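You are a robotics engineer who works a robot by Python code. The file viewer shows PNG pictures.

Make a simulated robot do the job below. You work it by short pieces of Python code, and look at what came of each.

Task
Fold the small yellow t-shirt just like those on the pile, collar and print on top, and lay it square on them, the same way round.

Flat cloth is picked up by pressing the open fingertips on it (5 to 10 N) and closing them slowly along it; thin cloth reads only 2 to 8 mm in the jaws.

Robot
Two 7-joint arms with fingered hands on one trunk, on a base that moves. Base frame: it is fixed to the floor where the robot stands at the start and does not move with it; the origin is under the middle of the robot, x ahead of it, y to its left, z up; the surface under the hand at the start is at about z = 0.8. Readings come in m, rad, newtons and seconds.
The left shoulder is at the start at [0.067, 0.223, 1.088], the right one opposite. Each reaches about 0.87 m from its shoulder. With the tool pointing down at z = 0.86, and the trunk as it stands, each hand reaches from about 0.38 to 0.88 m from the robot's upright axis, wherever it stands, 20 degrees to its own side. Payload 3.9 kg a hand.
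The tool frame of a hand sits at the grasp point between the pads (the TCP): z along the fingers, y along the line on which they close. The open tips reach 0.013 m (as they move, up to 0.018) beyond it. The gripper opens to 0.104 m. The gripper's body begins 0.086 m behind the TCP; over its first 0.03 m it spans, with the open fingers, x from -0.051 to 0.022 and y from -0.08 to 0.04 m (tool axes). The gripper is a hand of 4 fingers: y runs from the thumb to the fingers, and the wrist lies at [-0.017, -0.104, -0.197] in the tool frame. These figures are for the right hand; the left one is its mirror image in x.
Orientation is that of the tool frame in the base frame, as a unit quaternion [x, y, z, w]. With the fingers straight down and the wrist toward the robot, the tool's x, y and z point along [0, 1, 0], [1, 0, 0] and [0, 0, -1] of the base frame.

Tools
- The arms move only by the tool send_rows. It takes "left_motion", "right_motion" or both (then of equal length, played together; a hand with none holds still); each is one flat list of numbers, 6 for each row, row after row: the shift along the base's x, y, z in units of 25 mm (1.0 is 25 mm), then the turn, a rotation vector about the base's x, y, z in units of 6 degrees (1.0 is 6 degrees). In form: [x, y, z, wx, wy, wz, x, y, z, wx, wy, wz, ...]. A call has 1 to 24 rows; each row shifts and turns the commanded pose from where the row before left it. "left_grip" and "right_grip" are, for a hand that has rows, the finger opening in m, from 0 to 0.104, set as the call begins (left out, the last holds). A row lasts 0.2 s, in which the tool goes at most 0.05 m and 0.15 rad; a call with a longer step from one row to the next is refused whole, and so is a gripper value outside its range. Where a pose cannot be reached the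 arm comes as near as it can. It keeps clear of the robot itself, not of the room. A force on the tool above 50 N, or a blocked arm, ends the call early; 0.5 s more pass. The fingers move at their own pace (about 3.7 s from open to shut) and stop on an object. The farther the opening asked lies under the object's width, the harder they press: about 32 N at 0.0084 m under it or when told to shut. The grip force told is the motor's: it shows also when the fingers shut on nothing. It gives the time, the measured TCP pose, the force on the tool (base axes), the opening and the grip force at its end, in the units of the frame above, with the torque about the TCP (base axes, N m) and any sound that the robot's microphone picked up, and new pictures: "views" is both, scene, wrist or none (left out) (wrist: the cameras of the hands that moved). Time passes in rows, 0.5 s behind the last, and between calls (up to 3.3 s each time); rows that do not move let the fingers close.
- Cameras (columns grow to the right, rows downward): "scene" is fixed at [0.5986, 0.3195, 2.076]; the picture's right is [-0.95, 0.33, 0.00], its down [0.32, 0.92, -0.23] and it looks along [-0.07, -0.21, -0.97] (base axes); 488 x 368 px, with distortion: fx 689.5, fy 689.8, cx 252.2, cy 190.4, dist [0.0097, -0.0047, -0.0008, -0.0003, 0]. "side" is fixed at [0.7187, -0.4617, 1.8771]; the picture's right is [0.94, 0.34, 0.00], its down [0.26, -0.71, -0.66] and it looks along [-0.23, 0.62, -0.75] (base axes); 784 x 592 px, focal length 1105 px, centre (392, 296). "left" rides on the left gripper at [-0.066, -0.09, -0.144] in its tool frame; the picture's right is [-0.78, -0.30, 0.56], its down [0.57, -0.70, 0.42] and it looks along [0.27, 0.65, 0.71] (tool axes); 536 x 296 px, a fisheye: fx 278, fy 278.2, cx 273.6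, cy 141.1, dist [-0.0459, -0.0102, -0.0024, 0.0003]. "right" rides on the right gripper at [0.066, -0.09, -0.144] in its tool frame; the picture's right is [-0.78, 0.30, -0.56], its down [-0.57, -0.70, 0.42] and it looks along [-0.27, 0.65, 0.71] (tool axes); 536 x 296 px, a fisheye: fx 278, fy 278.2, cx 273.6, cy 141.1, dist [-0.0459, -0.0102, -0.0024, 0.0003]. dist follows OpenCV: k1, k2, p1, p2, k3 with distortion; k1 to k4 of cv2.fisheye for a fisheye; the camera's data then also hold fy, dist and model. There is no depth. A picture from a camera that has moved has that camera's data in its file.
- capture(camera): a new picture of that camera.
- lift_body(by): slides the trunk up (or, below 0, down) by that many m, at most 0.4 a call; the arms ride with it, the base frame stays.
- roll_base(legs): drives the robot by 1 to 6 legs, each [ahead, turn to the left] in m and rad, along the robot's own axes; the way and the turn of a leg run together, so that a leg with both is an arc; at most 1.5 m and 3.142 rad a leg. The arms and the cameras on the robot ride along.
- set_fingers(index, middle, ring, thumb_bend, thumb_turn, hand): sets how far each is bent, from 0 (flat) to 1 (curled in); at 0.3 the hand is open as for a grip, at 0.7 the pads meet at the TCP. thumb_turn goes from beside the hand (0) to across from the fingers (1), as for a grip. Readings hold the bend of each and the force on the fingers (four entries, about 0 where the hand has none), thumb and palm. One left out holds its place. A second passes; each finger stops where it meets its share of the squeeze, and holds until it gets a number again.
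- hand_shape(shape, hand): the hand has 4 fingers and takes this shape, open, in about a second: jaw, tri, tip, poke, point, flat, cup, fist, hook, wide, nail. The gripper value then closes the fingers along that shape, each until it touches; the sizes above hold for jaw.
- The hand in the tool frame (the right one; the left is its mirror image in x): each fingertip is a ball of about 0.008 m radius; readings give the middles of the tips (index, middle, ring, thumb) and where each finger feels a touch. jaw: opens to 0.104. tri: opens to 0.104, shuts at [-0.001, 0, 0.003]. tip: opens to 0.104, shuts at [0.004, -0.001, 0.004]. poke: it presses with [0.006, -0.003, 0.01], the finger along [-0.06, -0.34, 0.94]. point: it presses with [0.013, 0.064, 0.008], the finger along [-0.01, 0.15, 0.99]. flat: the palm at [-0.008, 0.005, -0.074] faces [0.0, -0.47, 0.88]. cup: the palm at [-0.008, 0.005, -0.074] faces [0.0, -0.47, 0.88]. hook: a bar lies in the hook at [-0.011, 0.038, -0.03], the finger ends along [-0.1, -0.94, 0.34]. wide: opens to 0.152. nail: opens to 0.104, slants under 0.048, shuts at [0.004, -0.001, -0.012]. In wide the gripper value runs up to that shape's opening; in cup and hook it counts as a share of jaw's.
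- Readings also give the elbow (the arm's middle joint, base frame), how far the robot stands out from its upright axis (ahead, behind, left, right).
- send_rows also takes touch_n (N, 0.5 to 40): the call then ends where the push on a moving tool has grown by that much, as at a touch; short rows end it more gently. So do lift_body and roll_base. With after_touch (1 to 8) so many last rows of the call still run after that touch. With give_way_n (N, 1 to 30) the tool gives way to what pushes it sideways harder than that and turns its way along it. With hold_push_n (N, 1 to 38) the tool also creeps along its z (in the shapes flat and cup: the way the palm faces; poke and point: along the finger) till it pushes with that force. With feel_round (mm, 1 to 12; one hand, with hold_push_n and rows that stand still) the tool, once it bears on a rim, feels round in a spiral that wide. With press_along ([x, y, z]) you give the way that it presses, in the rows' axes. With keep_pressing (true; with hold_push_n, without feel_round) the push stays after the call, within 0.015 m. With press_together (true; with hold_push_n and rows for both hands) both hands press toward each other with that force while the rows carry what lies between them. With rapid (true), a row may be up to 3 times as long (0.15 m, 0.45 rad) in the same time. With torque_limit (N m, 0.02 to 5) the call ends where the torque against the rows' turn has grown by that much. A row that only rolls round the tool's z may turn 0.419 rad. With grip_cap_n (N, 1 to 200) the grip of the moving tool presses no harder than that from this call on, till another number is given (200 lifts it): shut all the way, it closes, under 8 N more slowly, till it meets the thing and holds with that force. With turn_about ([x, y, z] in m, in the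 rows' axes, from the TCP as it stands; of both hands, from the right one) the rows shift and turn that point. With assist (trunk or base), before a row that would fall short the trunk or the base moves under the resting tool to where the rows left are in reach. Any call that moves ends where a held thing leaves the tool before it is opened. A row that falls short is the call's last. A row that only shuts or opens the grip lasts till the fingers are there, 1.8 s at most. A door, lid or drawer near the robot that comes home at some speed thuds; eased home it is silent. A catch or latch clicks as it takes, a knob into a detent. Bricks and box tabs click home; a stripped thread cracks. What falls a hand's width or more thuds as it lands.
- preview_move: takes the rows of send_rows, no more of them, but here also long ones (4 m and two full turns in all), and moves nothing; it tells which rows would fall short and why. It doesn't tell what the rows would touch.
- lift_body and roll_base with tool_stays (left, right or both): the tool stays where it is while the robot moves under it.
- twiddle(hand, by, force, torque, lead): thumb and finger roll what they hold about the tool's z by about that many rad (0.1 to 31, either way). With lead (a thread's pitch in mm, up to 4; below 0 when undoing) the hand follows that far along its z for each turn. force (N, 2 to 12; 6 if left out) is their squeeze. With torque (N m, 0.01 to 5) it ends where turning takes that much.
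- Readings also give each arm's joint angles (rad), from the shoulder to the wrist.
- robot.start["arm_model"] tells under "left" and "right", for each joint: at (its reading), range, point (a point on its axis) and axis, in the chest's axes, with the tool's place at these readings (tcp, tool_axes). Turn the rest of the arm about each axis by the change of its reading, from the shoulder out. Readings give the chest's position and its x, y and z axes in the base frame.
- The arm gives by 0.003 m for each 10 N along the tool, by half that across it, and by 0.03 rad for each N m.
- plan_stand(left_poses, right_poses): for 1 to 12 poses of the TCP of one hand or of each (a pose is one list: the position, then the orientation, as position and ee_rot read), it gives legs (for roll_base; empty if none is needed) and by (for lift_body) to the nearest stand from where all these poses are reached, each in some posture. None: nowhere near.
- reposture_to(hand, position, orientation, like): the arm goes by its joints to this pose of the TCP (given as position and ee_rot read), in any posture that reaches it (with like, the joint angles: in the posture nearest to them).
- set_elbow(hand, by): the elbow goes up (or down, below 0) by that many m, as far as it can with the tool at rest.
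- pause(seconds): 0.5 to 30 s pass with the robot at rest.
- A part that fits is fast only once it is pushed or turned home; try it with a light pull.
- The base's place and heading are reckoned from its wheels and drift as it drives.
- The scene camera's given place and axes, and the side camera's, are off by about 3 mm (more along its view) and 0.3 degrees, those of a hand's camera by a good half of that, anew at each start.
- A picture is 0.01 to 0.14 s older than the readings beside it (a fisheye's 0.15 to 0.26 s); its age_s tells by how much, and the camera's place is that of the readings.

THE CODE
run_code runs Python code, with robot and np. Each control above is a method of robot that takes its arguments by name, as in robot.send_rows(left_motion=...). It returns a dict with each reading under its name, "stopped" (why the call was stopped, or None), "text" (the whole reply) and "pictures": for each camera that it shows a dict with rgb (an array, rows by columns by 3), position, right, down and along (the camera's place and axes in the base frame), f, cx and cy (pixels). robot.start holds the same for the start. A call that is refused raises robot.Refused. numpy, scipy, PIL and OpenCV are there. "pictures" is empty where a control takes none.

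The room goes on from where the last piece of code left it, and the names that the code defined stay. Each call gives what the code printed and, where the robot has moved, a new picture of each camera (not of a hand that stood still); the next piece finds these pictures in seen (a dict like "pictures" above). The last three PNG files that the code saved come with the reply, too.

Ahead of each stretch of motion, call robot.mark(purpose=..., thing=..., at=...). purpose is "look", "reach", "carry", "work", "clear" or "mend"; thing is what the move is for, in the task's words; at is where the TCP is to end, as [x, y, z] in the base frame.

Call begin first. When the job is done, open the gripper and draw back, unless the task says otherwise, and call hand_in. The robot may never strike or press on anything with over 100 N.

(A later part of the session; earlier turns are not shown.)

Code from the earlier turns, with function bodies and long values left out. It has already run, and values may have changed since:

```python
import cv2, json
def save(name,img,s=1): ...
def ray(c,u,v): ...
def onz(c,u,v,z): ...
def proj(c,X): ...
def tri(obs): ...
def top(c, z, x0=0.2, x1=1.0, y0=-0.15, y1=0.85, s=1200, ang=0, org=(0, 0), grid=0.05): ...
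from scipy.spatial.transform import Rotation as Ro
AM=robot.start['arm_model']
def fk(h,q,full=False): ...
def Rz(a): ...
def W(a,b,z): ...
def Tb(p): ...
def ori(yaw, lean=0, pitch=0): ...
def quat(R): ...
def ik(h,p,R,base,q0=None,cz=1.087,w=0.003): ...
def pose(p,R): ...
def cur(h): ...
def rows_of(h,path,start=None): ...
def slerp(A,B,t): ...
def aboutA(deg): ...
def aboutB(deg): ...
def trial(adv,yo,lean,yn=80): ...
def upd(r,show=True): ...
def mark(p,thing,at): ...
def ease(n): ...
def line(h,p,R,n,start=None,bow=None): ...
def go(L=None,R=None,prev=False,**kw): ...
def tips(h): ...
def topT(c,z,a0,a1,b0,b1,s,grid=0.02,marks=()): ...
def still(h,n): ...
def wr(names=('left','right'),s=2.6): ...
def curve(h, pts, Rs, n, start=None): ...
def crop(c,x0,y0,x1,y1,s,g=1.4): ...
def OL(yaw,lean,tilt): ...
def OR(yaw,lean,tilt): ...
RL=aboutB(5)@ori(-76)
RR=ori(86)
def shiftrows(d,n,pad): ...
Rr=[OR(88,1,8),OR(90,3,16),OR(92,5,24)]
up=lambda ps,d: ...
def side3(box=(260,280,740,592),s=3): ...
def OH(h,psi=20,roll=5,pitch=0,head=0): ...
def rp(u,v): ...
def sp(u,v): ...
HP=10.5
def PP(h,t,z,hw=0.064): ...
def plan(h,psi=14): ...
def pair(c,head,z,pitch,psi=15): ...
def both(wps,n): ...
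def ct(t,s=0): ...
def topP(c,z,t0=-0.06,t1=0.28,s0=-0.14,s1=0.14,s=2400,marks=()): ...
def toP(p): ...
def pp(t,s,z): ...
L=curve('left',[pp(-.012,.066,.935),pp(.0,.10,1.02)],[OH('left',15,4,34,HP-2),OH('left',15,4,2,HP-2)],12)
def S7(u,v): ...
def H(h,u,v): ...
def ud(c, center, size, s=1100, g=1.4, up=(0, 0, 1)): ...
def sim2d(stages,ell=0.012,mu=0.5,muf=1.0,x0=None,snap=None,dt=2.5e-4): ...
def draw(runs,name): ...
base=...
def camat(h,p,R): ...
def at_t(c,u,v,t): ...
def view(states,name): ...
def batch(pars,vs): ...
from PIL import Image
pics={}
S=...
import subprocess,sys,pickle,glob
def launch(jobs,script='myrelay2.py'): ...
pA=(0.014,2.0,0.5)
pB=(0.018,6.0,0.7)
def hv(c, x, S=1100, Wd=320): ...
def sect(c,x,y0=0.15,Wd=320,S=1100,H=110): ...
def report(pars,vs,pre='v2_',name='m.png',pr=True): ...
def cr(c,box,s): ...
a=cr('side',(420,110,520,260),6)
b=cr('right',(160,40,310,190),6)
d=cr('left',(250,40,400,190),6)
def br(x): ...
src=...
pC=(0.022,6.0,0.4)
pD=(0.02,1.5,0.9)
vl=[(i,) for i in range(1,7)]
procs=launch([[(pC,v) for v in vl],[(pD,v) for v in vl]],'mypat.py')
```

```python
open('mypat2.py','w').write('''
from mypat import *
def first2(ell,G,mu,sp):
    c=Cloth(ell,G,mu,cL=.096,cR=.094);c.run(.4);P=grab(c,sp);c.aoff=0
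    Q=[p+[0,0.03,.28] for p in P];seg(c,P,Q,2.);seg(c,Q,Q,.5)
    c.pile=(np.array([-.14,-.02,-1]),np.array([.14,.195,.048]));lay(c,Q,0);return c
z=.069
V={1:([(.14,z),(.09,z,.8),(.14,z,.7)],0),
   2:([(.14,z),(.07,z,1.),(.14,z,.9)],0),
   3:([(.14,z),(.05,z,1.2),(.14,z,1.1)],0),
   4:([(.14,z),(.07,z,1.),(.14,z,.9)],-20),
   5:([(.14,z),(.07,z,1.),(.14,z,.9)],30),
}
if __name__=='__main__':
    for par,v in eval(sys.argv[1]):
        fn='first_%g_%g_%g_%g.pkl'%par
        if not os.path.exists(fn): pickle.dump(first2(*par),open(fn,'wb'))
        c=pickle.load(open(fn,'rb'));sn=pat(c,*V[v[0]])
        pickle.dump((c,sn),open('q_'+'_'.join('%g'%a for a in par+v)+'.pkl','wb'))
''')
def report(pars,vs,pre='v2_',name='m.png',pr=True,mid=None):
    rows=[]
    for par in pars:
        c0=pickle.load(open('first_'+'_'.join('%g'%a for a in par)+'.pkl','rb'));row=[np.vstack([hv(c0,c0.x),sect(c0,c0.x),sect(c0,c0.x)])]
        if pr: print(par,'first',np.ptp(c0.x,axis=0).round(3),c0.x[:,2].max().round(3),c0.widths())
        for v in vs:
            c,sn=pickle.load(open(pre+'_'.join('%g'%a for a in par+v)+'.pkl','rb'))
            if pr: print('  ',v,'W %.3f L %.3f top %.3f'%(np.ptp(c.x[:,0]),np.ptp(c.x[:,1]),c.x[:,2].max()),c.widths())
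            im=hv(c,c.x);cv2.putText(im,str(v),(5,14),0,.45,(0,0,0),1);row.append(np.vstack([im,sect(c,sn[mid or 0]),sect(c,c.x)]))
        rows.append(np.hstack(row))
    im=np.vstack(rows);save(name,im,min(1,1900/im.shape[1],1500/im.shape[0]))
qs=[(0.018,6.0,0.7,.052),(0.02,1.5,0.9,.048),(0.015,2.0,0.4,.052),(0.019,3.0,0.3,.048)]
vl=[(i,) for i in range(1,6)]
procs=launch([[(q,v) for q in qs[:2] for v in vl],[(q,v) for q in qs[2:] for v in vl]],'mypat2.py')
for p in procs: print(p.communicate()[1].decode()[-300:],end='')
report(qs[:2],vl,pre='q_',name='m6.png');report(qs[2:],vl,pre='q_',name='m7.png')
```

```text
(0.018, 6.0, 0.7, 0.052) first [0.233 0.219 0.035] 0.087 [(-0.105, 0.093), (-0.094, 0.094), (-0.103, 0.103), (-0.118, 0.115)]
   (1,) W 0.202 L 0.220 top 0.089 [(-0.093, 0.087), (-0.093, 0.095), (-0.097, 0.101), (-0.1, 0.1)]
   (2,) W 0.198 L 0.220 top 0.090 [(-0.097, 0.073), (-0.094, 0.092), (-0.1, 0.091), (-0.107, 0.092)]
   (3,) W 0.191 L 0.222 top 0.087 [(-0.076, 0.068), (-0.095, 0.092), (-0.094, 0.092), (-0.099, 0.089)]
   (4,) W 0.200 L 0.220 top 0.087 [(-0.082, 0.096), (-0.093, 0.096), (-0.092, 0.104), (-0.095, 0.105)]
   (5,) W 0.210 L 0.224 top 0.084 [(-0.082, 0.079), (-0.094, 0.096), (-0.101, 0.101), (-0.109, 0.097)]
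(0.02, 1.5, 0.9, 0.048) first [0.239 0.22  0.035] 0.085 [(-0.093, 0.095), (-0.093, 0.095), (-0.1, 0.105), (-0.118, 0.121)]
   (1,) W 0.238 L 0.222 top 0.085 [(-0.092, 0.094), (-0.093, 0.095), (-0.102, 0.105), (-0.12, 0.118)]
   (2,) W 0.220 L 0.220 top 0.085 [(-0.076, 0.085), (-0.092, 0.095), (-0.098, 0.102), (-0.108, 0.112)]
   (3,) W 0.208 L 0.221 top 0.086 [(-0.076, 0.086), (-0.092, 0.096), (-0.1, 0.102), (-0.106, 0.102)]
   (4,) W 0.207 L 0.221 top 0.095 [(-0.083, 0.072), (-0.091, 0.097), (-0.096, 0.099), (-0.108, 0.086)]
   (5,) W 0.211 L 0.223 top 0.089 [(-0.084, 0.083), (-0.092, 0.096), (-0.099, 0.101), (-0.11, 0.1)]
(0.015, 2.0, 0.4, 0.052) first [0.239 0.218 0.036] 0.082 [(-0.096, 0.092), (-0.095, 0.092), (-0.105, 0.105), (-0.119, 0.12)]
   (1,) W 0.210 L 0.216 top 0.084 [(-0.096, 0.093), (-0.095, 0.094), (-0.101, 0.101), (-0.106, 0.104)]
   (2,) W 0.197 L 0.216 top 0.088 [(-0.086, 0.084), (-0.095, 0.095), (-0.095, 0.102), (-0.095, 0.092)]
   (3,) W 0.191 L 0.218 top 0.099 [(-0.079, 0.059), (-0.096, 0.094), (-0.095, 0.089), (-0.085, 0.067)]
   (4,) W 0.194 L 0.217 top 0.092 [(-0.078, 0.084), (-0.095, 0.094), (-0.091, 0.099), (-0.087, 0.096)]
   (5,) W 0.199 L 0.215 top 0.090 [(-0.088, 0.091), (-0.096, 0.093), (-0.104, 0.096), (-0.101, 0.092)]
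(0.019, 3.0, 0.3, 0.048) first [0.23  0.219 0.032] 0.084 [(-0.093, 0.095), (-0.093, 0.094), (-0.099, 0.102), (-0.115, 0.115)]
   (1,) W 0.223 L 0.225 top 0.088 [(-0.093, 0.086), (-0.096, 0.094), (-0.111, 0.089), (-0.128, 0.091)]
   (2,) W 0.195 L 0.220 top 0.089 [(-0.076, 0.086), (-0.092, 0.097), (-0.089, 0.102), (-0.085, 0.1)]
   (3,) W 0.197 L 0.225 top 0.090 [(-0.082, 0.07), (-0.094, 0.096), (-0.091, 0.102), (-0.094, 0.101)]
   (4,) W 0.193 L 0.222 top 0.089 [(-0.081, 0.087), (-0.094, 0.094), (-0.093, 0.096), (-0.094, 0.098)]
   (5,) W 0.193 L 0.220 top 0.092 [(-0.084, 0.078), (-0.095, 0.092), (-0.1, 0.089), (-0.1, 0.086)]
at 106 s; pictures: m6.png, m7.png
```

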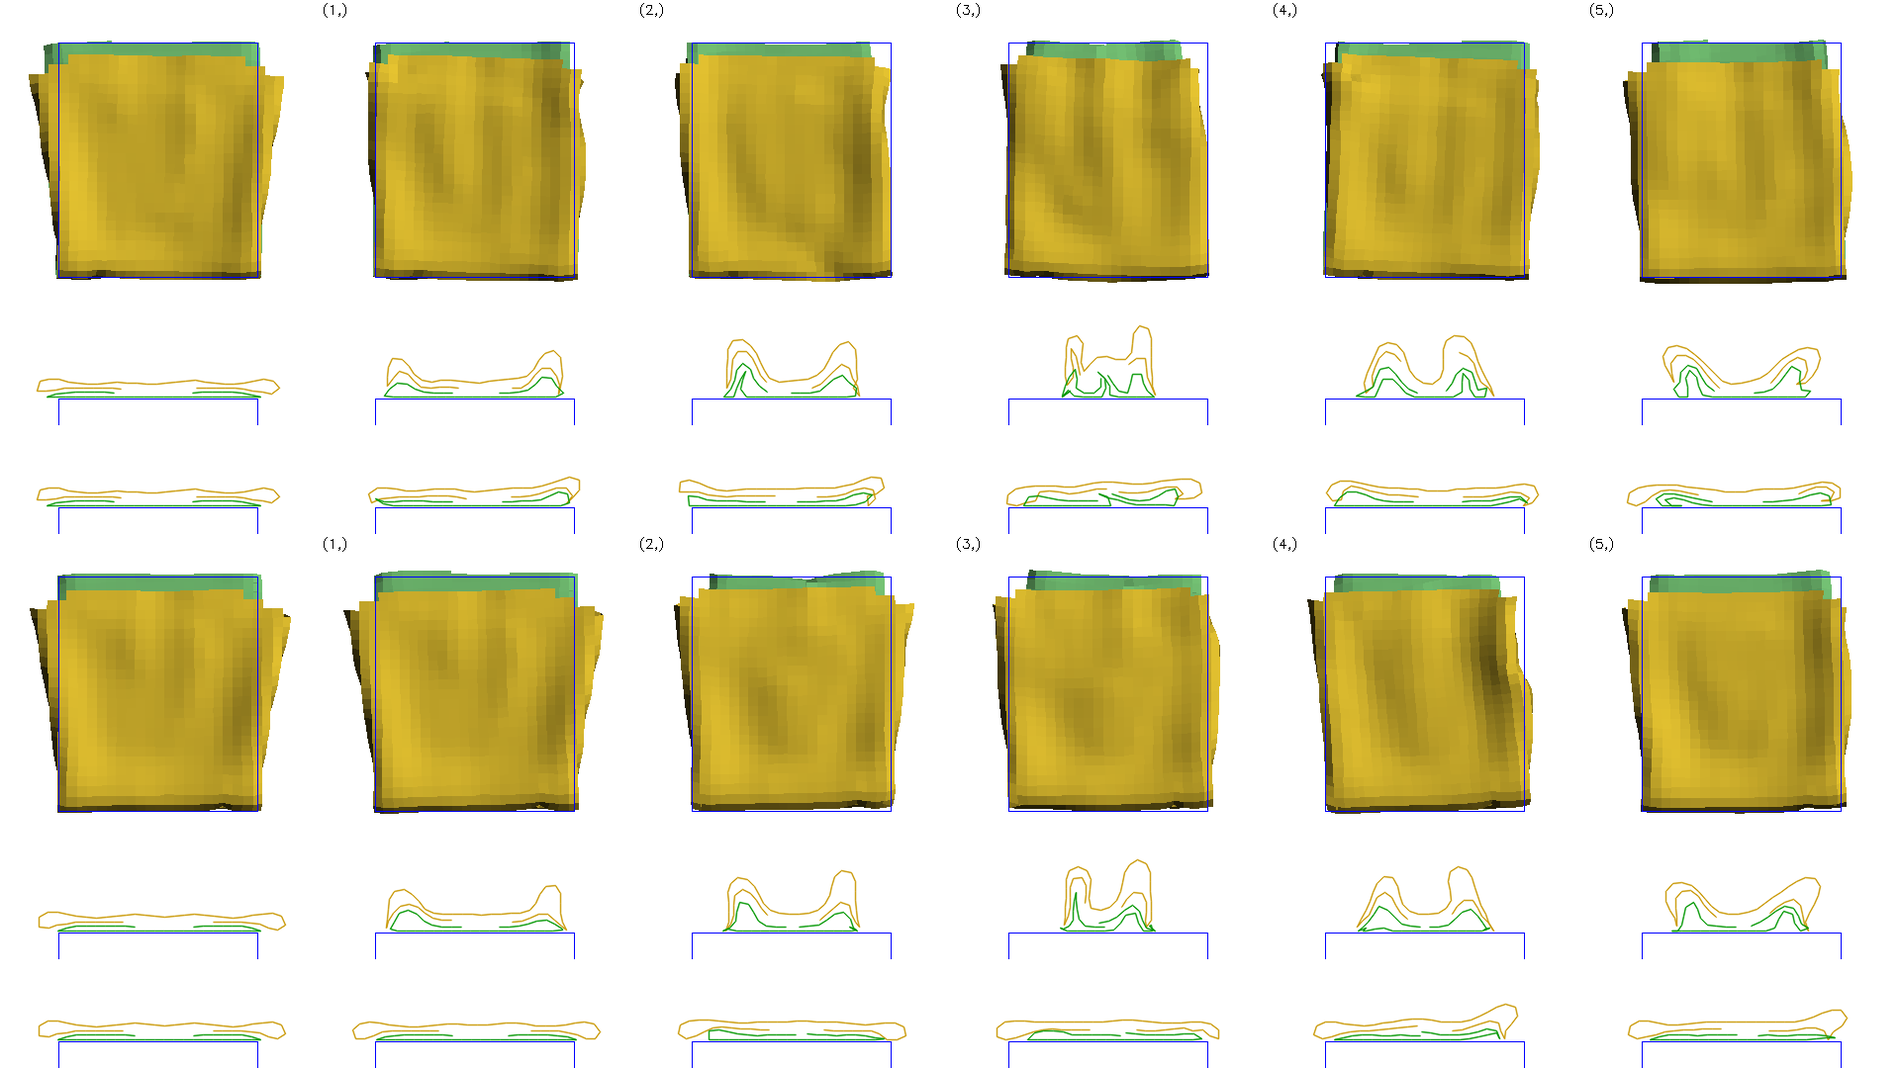

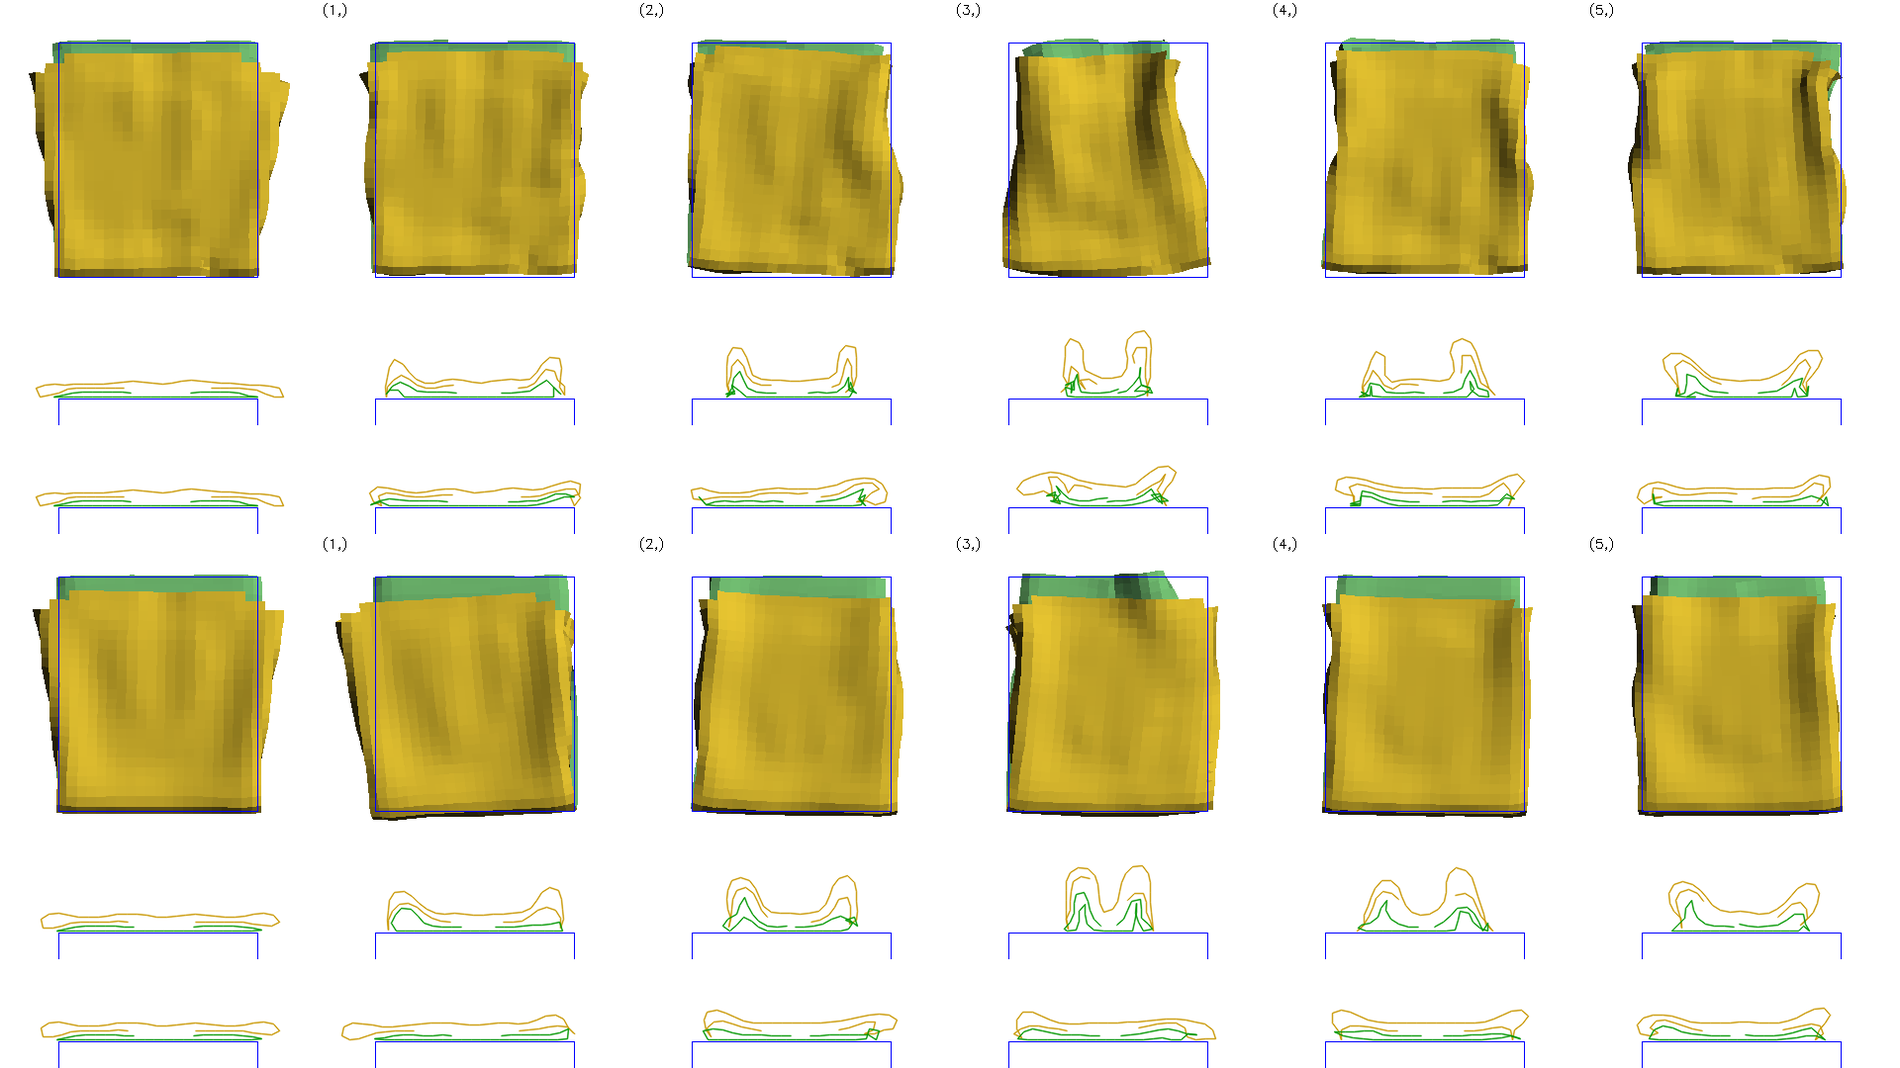

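```python
open('mypat3.py','w').write('''
from mypat2 import *
if __name__=='__main__':
    for par,v in eval(sys.argv[1]):
        c=pickle.load(open('first_%g_%g_%g_%g.pkl'%par,'rb'));smin,gap,t0,t1,lean=v
        c.pile=(np.array([-.092,-.02,-1]),np.array([.092,.195,.048]));c.run(.3)
        z=.068+gap
        sn=pat(c,[(.14,z-.007),(.112,z-.005,.35),(.10,z,.2),(smin,z,(.1-smin)/.06),(.14,z,(.14-smin)/.08)],lean,(t0,t1))
        pickle.dump((c,sn),open('s_'+'_'.join('%g'%a for a in par+v)+'.pkl','wb'))
''')
vl=[(.07,.002,.115,.16,15),(.055,.002,.115,.16,15),(.07,.005,.115,.16,15),(.055,.005,.115,.16,15),(.06,.004,.10,.16,10)]
procs=launch([[(q,v) for q in qs[:2] for v in vl],[(q,v) for q in qs[2:] for v in vl]],'mypat3.py')
for u,v in((395,108),(708,121),(320,105)): print(Tb(onz(pics['side'],u,v,0.80)))
for p in procs: print(p.communicate()[1].decode()[-300:],end='')
report(qs[:2],vl,pre='s_',name='m6.png',mid=2);report(qs[2:],vl,pre='s_',name='m7.png',mid=2)
```

```text
[0.47733898 0.68859136 0.8       ]
[0.95129194 0.69006515 0.8       ]
[0.36207884 0.68795674 0.8       ]
(0.018, 6.0, 0.7, 0.052) first [0.233 0.219 0.035] 0.087 [(-0.105, 0.093), (-0.094, 0.094), (-0.103, 0.103), (-0.118, 0.115)]
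   (0.07, 0.002, 0.115, 0.16, 15) W 0.209 L 0.220 top 0.087 [(-0.085, 0.094), (-0.093, 0.096), (-0.094, 0.104), (-0.1, 0.109)]
   (0.055, 0.002, 0.115, 0.16, 15) W 0.197 L 0.220 top 0.088 [(-0.085, 0.076), (-0.093, 0.098), (-0.098, 0.096), (-0.099, 0.097)]
   (0.07, 0.005, 0.115, 0.16, 15) W 0.202 L 0.219 top 0.088 [(-0.095, 0.085), (-0.093, 0.095), (-0.097, 0.097), (-0.103, 0.099)]
   (0.055, 0.005, 0.115, 0.16, 15) W 0.194 L 0.217 top 0.091 [(-0.097, 0.083), (-0.094, 0.093), (-0.098, 0.092), (-0.098, 0.096)]
   (0.06, 0.004, 0.1, 0.16, 10) W 0.195 L 0.219 top 0.094 [(-0.083, 0.079), (-0.092, 0.096), (-0.094, 0.092), (-0.099, 0.089)]
(0.02, 1.5, 0.9, 0.048) first [0.239 0.22  0.035] 0.085 [(-0.093, 0.095), (-0.093, 0.095), (-0.1, 0.105), (-0.118, 0.121)]
   (0.07, 0.002, 0.115, 0.16, 15) W 0.205 L 0.224 top 0.094 [(-0.092, 0.077), (-0.092, 0.097), (-0.099, 0.1), (-0.104, 0.091)]
   (0.055, 0.002, 0.115, 0.16, 15) W 0.199 L 0.223 top 0.086 [(-0.093, 0.069), (-0.092, 0.096), (-0.097, 0.096), (-0.103, 0.091)]
   (0.07, 0.005, 0.115, 0.16, 15) W 0.209 L 0.221 top 0.089 [(-0.093, 0.086), (-0.091, 0.09), (-0.094, 0.101), (-0.096, 0.113)]
   (0.055, 0.005, 0.115, 0.16, 15) W 0.201 L 0.218 top 0.086 [(-0.084, 0.078), (-0.085, 0.096), (-0.09, 0.099), (-0.094, 0.107)]
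   (0.06, 0.004, 0.1, 0.16, 10) W 0.206 L 0.221 top 0.086 [(-0.085, 0.085), (-0.085, 0.092), (-0.088, 0.102), (-0.093, 0.113)]
(0.015, 2.0, 0.4, 0.052) first [0.239 0.218 0.036] 0.082 [(-0.096, 0.092), (-0.095, 0.092), (-0.105, 0.105), (-0.119, 0.12)]
   (0.07, 0.002, 0.115, 0.16, 15) W 0.212 L 0.215 top 0.090 [(-0.088, 0.083), (-0.095, 0.093), (-0.099, 0.1), (-0.099, 0.112)]
   (0.055, 0.002, 0.115, 0.16, 15) W 0.202 L 0.217 top 0.093 [(-0.086, 0.082), (-0.1, 0.087), (-0.104, 0.087), (-0.102, 0.097)]
   (0.07, 0.005, 0.115, 0.16, 15) W 0.215 L 0.216 top 0.087 [(-0.088, 0.095), (-0.096, 0.092), (-0.101, 0.094), (-0.109, 0.106)]
   (0.055, 0.005, 0.115, 0.16, 15) W 0.201 L 0.214 top 0.096 [(-0.078, 0.103), (-0.096, 0.09), (-0.097, 0.094), (-0.087, 0.104)]
   (0.06, 0.004, 0.1, 0.16, 10) W 0.219 L 0.218 top 0.083 [(-0.08, 0.092), (-0.096, 0.092), (-0.103, 0.1), (-0.109, 0.11)]
(0.019, 3.0, 0.3, 0.048) first [0.23  0.219 0.032] 0.084 [(-0.093, 0.095), (-0.093, 0.094), (-0.099, 0.102), (-0.115, 0.115)]
   (0.07, 0.002, 0.115, 0.16, 15) W 0.200 L 0.221 top 0.088 [(-0.082, 0.078), (-0.093, 0.095), (-0.097, 0.096), (-0.099, 0.101)]
   (0.055, 0.002, 0.115, 0.16, 15) W 0.201 L 0.222 top 0.087 [(-0.078, 0.075), (-0.093, 0.095), (-0.091, 0.096), (-0.098, 0.103)]
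   (0.07, 0.005, 0.115, 0.16, 15) W 0.208 L 0.221 top 0.088 [(-0.084, 0.085), (-0.092, 0.097), (-0.09, 0.105), (-0.092, 0.116)]
   (0.055, 0.005, 0.115, 0.16, 15) W 0.198 L 0.222 top 0.087 [(-0.083, 0.078), (-0.091, 0.096), (-0.091, 0.096), (-0.096, 0.102)]
   (0.06, 0.004, 0.1, 0.16, 10) W 0.203 L 0.221 top 0.087 [(-0.083, 0.078), (-0.093, 0.096), (-0.093, 0.098), (-0.1, 0.102)]
at 106 s; pictures: m6.png, m7.png
```

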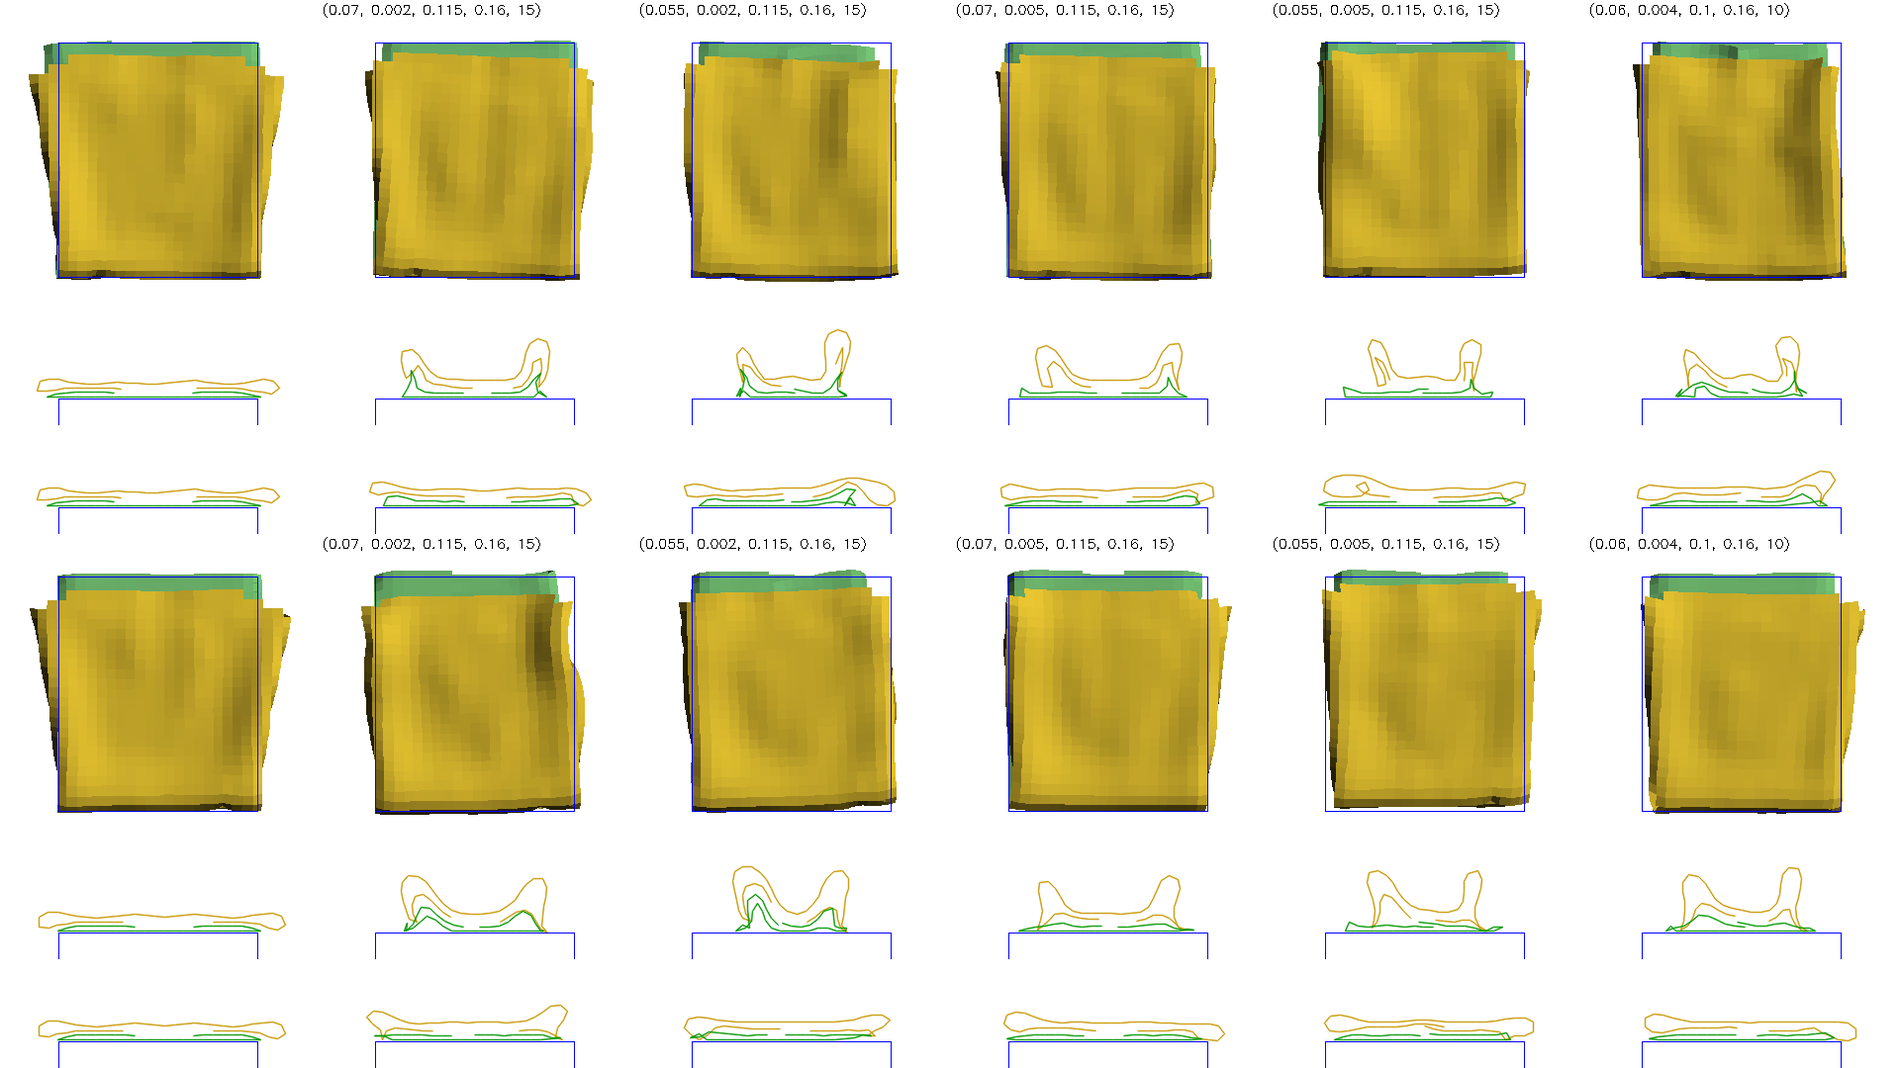

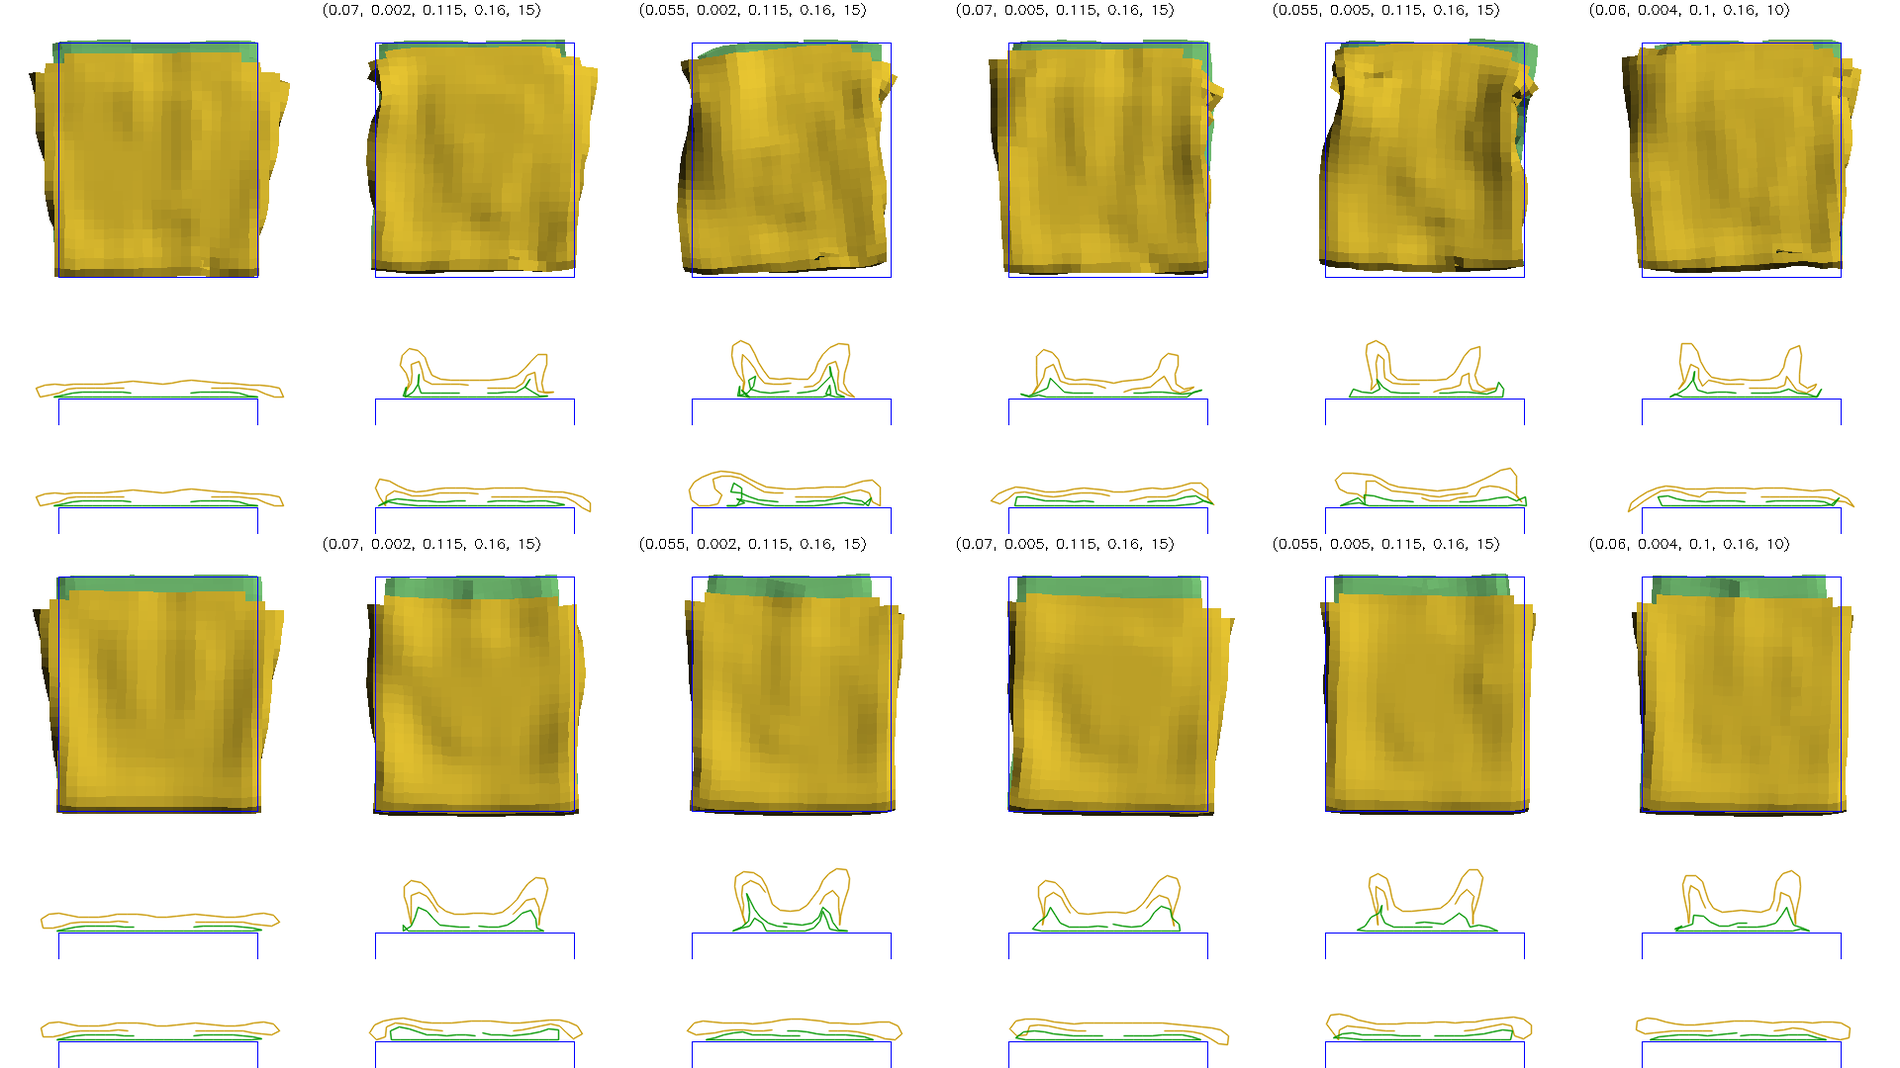

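```python
print(pics.keys())
r=robot.capture(camera='side');print(r['text'])
print([k for k in r.keys()])
```

```text
dict_keys(['scene', 'side', 'left', 'right'])
taken
['stopped', 'text', 'taken', 'pictures']
at 106 s; pictures: none, as the robot has not moved
```

```python
for k,v in S.items():
    if k!='text': print(k,v)
base=(0.026,-0.006,0.664)
RL=OH('left',0,8,0,HP);RR=OH('right',0,18,0,HP)
for h,R,sg in(('left',RL,1),('right',RR,-1)):
    q=np.array(S[h+'_joint angles'])
    p0,Q0=cur(h);print(h,'now',toP(p0).round(3),'turn',np.degrees(Ro.from_matrix(R@Q0.T).magnitude()).round(1))
    for p,Rr in [(p0,Q0),(W(*pp(.138,sg*.14,.90)),R),(W(*pp(.138,sg*.14,.872)),R),(W(*pp(.138,sg*.065,.877)),R)]:
        q,e=ik(h,p,Rr,base,q0=q)
        _,_,pts=fk(h,q,True)
        wp=[Tb(Rz(base[2])@x+np.array([base[0],base[1],1.087])).round(3) for x in pts]
        cam=p+Rr@np.array([-sg*.066,-.09,-.144])
        print('  q',q.round(2),'e %.4f'%e,'elbow',wp[3],'wrist',wp[5],'cam',toP(cam).round(3))
L=curve('left',[pp(.09,.125,.98),pp(.138,.142,.90),pp(.138,.14,.872),pp(.138,.065,.877)],[RL]*4,22)
Rr=curve('right',[pp(.09,-.125,.98),pp(.138,-.142,.90),pp(.138,-.14,.872),pp(.138,-.065,.877)],[RR]*4,22)
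go(L,Rr,prev=True)
```

```text
Traceback (most recent call last):
  File "code66", line 1, in <module>
    for k,v in S.items():
               ^^^^^^^
AttributeError: 'int' object has no attribute 'items'
at 106 s; pictures: none, as the robot has not moved
```

```python
S={}
st=robot.start
for h in('left','right'):
    c0=st['pictures'][h];C0=np.array([c0['right'],c0['down'],c0['along']]).T;Q0=Ro.from_quat(st[h+'_ee_rot']).as_matrix()
    Ct=Q0.T@C0;ot=Q0.T@(np.array(c0['position'])-np.array(st[h+'_position']))
    c1=pics[h];C1=np.array([c1['right'],c1['down'],c1['along']]).T;Q=Ro.from_matrix(C1@np.linalg.inv(Ct))
    S[h+'_ee_rot']=Q.as_quat();S[h+'_position']=np.array(c1['position'])-Q.as_matrix()@ot
    print(h,Tb(S[h+'_position']).round(4))
base=(0.026,-0.006,0.664)
RL=OH('left',0,8,0,HP);RR=OH('right',0,18,0,HP)
for h,R,sg in(('left',RL,1),('right',RR,-1)):
    q=None
    p0,Q0=cur(h);print(h,'now',toP(p0).round(3),'turn',np.degrees(Ro.from_matrix(R@Q0.T).magnitude()).round(1))
    for p,Rr in [(p0,Q0),(W(*pp(.138,sg*.14,.90)),R),(W(*pp(.138,sg*.14,.872)),R),(W(*pp(.138,sg*.065,.877)),R)]:
        q,e=ik(h,p,Rr,base,q0=q)
        _,_,pts=fk(h,q,True)
        wp=[Tb(Rz(base[2])@x+np.array([base[0],base[1],1.087])).round(3) for x in pts]
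        cam=p+Rr@np.array([-sg*.066,-.09,-.144])
        print('  q',q.round(2),'e %.4f'%e,'elbow',wp[3],'wrist',wp[5],'cam',toP(cam).round(3))
L=curve('left',[pp(.09,.125,.98),pp(.138,.142,.90),pp(.138,.14,.872),pp(.138,.065,.877)],[RL]*4,22)
Rr=curve('right',[pp(.09,-.125,.98),pp(.138,-.142,.90),pp(.138,-.14,.872),pp(.138,-.065,.877)],[RR]*4,22)
go(L,Rr,prev=True)
print(AM['left']['range'])
```

```text
left [0.3989 0.5147 1.02  ]
right [0.4353 0.32   1.0249]
left now [0.    0.099 1.02 ] turn 18.0
  q [ 0.41  1.2   0.16  1.96  1.49 -1.52  0.05] e 0.0001 elbow [0.004 0.503 1.014] wrist [0.291 0.557 1.211] cam [-0.108  0.074  1.164]
  q [ 0.71  0.92 -0.25  1.43  1.11 -1.3   0.11] e 0.0001 elbow [0.106 0.479 0.984] wrist [0.416 0.604 1.092] cam [0.048 0.095 1.052]
  q [ 0.67  0.9  -0.27  1.42  1.09 -1.25  0.1 ] e 0.0000 elbow [0.102 0.475 0.973] wrist [0.417 0.604 1.064] cam [0.048 0.095 1.024]
  q [ 0.64  0.86 -0.31  1.62  0.98 -1.28  0.3 ] e 0.0000 elbow [0.103 0.467 0.957] wrist [0.43  0.53  1.069] cam [0.048 0.02  1.029]
right now [ 0.    -0.099  1.025] turn 24.7
  q [ 1.61  0.44 -0.95  1.54 -2.13  1.62 -1.95] e 0.0000 elbow [ 0.458 -0.078  1.14 ] wrist [0.355 0.24  1.217] cam [-0.108 -0.076  1.17 ]
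  q [ 1.31  0.54 -1.    1.42 -2.32  1.29 -1.74] e 0.0000 elbow [ 0.472 -0.133  1.059] wrist [0.49  0.21  1.082] cam [ 0.048 -0.122  1.057]
  q [ 1.27  0.53 -1.03  1.41 -2.36  1.25 -1.72] e 0.0000 elbow [ 0.47  -0.133  1.047] wrist [0.49  0.21  1.054] cam [ 0.048 -0.122  1.029]
  q [ 1.38  0.29 -1.03  1.12 -2.39  1.23 -1.74] e 0.0000 elbow [ 0.448 -0.059  1.056] wrist [0.476 0.284 1.059] cam [ 0.048 -0.047  1.034]
every row is in reach
left fingertips at the last pose, as now bent (base frame): [[0.437, 0.65, 0.874], [0.429, 0.671, 0.871], [0.418, 0.693, 0.87], [0.327, 0.608, 0.876]]
right fingertips at the last pose, as now bent (base frame): [[0.484, 0.556, 0.878], [0.495, 0.537, 0.87], [0.507, 0.516, 0.866], [0.384, 0.492, 0.876]]
[[-1.15192, 2.96706], [-0.40143, 2.56563], [-2.56563, 2.56563], [0.03491, 2.51327], [-2.86234, 2.86234], [-2.00713, 2.00713], [-3.00197, 3.00197]]
at 106 s; pictures: scene, side
```

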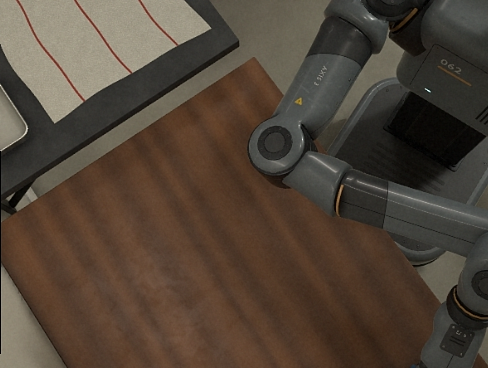

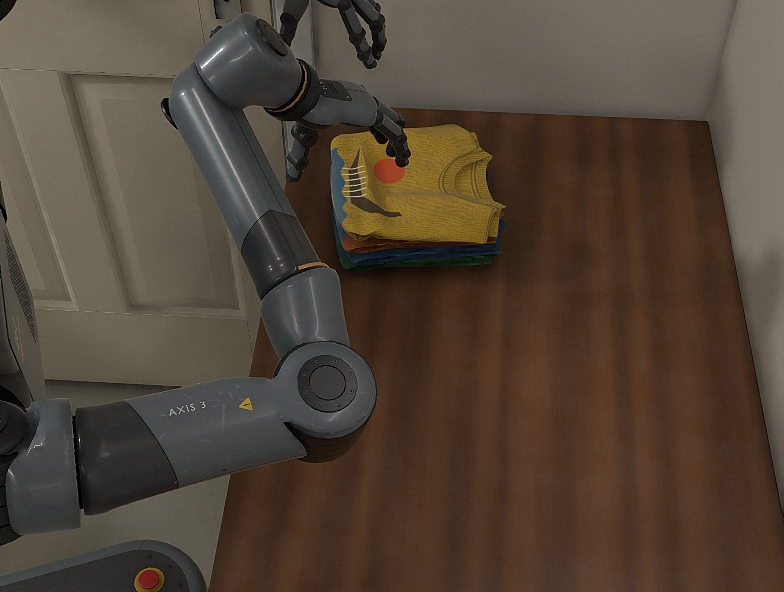

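```python
mark('mend','yellow t-shirt: square its spread shoulders to the pile',W(*pp(.138,-.138,.872)))
r=robot.hand_shape(shape='tip',hand='right');upd(r);print(r['text'])
```

```text
t 107.3 stopped: None
  left T [0.3989 0.5149 1.0195] F [-0.1 -0.1 -0.4] w 0.1022 gf 0.1 ff [0.0, 0.0, 0.0, 0.0, 0.0, 0.0] q [ 0.31  1.58  0.05  1.96  1.78 -1.19  0.02]
  right T [0.4345 0.3197 1.0246] F [ 0.   0.  -0.1] w 0.0994 gf 0.0 ff [0.1, 0.0, 0.1, 0.0, 0.0, 0.0] q [ 1.41  0.32 -0.96  1.85  0.81 -1.8   1.43]
clock: 107.3
left_position: [0.2415, 0.6049, 1.0195]
left_ee_rot: [0.648, 0.761, -0.005, 0.036]
left_contact_force: [-0.1, -0.1, -0.4]
left_torque: [0.01, -0.05, 0.01]
left_gripper_width: 0.1022
left_gripper_force: 0.1
left_shape: jaw
left_bend: [0.32, 0.3, 0.3, 0.3, 0.98]
left_finger forces: [0.0, 0.0, 0.0, 0.0, 0.0, 0.0]
left_fingertips: [[-0.0124, 0.0567, 0.0041], [0.0107, 0.059, 0.0045], [0.0354, 0.0593, 0.0011], [-0.0004, -0.0599, 0.0006]]
left_joint angles: [0.311, 1.583, 0.047, 1.962, 1.778, -1.192, 0.024]
left_elbow: [-0.18, 0.4751, 1.1058]
right_position: [0.3295, 0.4271, 1.0246]
right_ee_rot: [0.37, 0.929, 0.024, -0.02]
right_contact_force: [0.0, 0.0, -0.1]
right_torque: [-0.01, 0.01, 0.0]
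right_gripper_width: 0.0994
right_gripper_force: 0.0
right_shape: tip
right_bend: [0.31, 0.9, 0.92, 0.3, 0.98]
right_finger forces: [0.1, 0.0, 0.1, 0.0, 0.0, 0.0]
right_fingertips: [[0.0119, 0.0586, 0.0027], [-0.0114, -0.003, -0.041], [-0.0297, -0.007, -0.0487], [0.0001, -0.0594, 0.0012]]
right_joint angles: [1.414, 0.316, -0.965, 1.85, 0.812, -1.801, 1.426]
right_elbow: [0.456, 0.065, 1.0719]
trunk travel left (down, up): [-0.542, 0.398]
robot x, y, heading: [0.0257, -0.0061, 0.663]
stands out: [0.62, 0.24, 0.57, 0.29]
chest position: [0.0302, -0.0045, 1.088]
chest axes: [[0.7888, 0.6146, -0.0001], [-0.6146, 0.7888, -0.0002], [0.0, 0.0002, 1.0]]
at 107 s; pictures: scene, right, side
```

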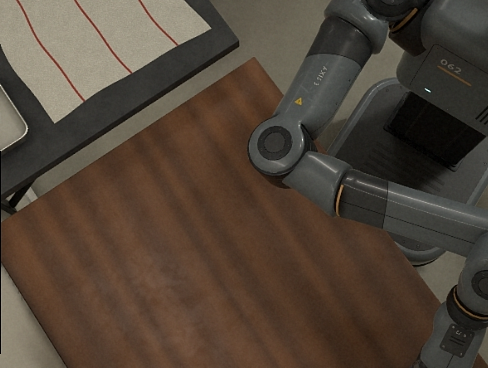

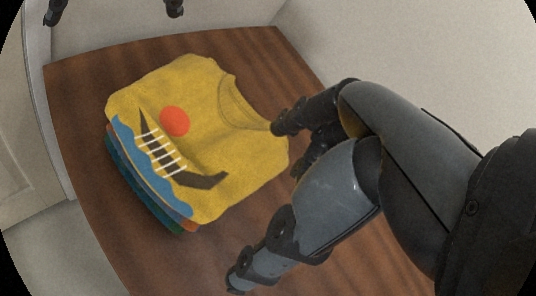

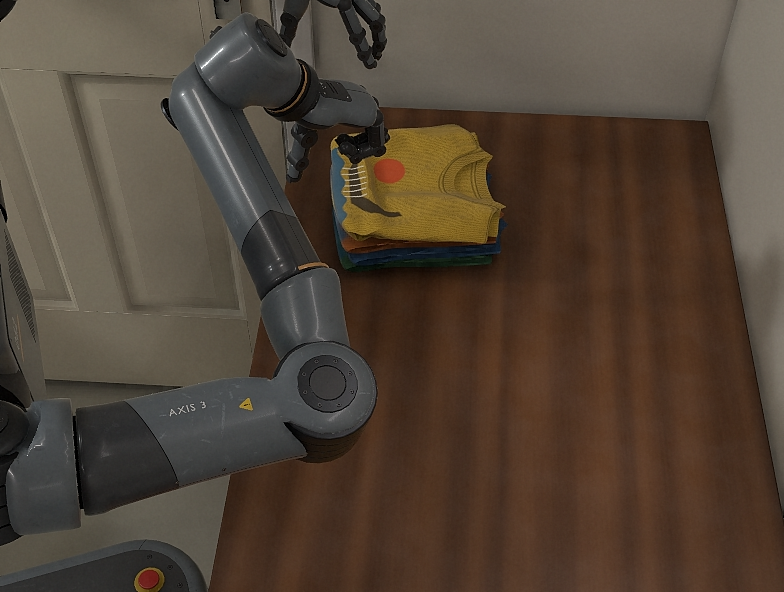

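```python
RL=OH('left',-8,6,0,HP);RR=OH('right',-5,24,0,HP)
L=curve('left',[pp(.10,.13,.975),pp(.138,.14,.874)],[slerp(cur('left')[1],RL,.7),RL],14)
Rr=curve('right',[pp(.10,-.13,.975),pp(.138,-.138,.877)],[slerp(cur('right')[1],RR,.7),RR],14)
for h,path in(('left',L),('right',Rr)):
    q=np.array(S[h+'_joint angles']);mx=0
    for p,R in path:
        q,e=ik(h,p,R,base,q0=q);_,_,pts=fk(h,q,True)
        wp=[Tb(Rz(base[2])@x+np.array([base[0],base[1],1.087])) for x in pts];mx=max(mx,max(w[1] for w in wp))
    print(h,'max b of joints',round(mx,3),q.round(2))
pv=robot.preview_move(left_motion=rows_of('left',L),right_motion=rows_of('right',Rr))['text'];print(pv)
if pv.startswith('every row is in reach'):
    r=go(L,Rr,left_grip=0.034,right_grip=0.034)
    def tipsP(h):
        p,R=cur(h);return np.array([toP(p+R@np.array(x)) for x in S[h+'_fingertips']]).round(4)
    for h in('left','right'): print(h,S[h+'_fingertips'],'\n',tipsP(h),Tb(S[h+'_elbow']))
```

```text
left max b of joints 0.589 [ 0.73  1.12 -0.57  1.52  1.15 -1.07  0.4 ]
right max b of joints 0.258 [ 1.03  0.44 -1.03  1.68  0.45 -1.37  1.74]
every row is in reach
left fingertips at the last pose, as now bent (base frame): [[0.401, 0.725, 0.871], [0.39, 0.744, 0.868], [0.376, 0.764, 0.869], [0.298, 0.668, 0.873]]
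right fingertips at the last pose, as now bent (base frame): [[0.521, 0.487, 0.88], [0.478, 0.428, 0.91], [0.482, 0.407, 0.91], [0.415, 0.432, 0.877]]
t 110.5 stopped: None
  left T [0.5274 0.58   0.8737] F [-0.2 -0.   0. ] w 0.0338 gf 0.2 ff [0.1, 0.0, 0.0, 0.0, 0.0, 0.0] q [ 0.72  1.14 -0.57  1.54  1.15 -1.07  0.4 ]
  right T [0.5787 0.3065 0.8775] F [0.1 0.2 0.2] w 0.0355 gf 0.1 ff [0.1, 0.1, 0.0, 0.1, 0.0, 0.0] q [ 1.03  0.44 -1.04  1.69  0.45 -1.37  1.75]
left [[-0.0091, 0.0246, 0.0049], [0.011, 0.0247, 0.004], [0.0323, 0.025, -0.0002], [0.0003, -0.0263, 0.0031]] 
 [[0.1639 0.134  0.8696]
 [0.1613 0.1539 0.8685]
 [0.1587 0.1754 0.8706]
 [0.1122 0.1366 0.8707]] [0.07781047 0.49991852 1.0231    ]
right [[0.0094, 0.0239, 0.0041], [-0.0109, -0.0029, -0.046], [-0.03, -0.0074, -0.0545], [-0.0005, -0.0265, 0.0037]] 
 [[ 0.1635 -0.1299  0.8776]
 [ 0.1335 -0.1664  0.9151]
 [ 0.1273 -0.1869  0.9152]
 [ 0.1125 -0.1349  0.8739]] [ 0.44947695 -0.13835217  0.973     ]
at 111 s; pictures: scene, right, left, side
```

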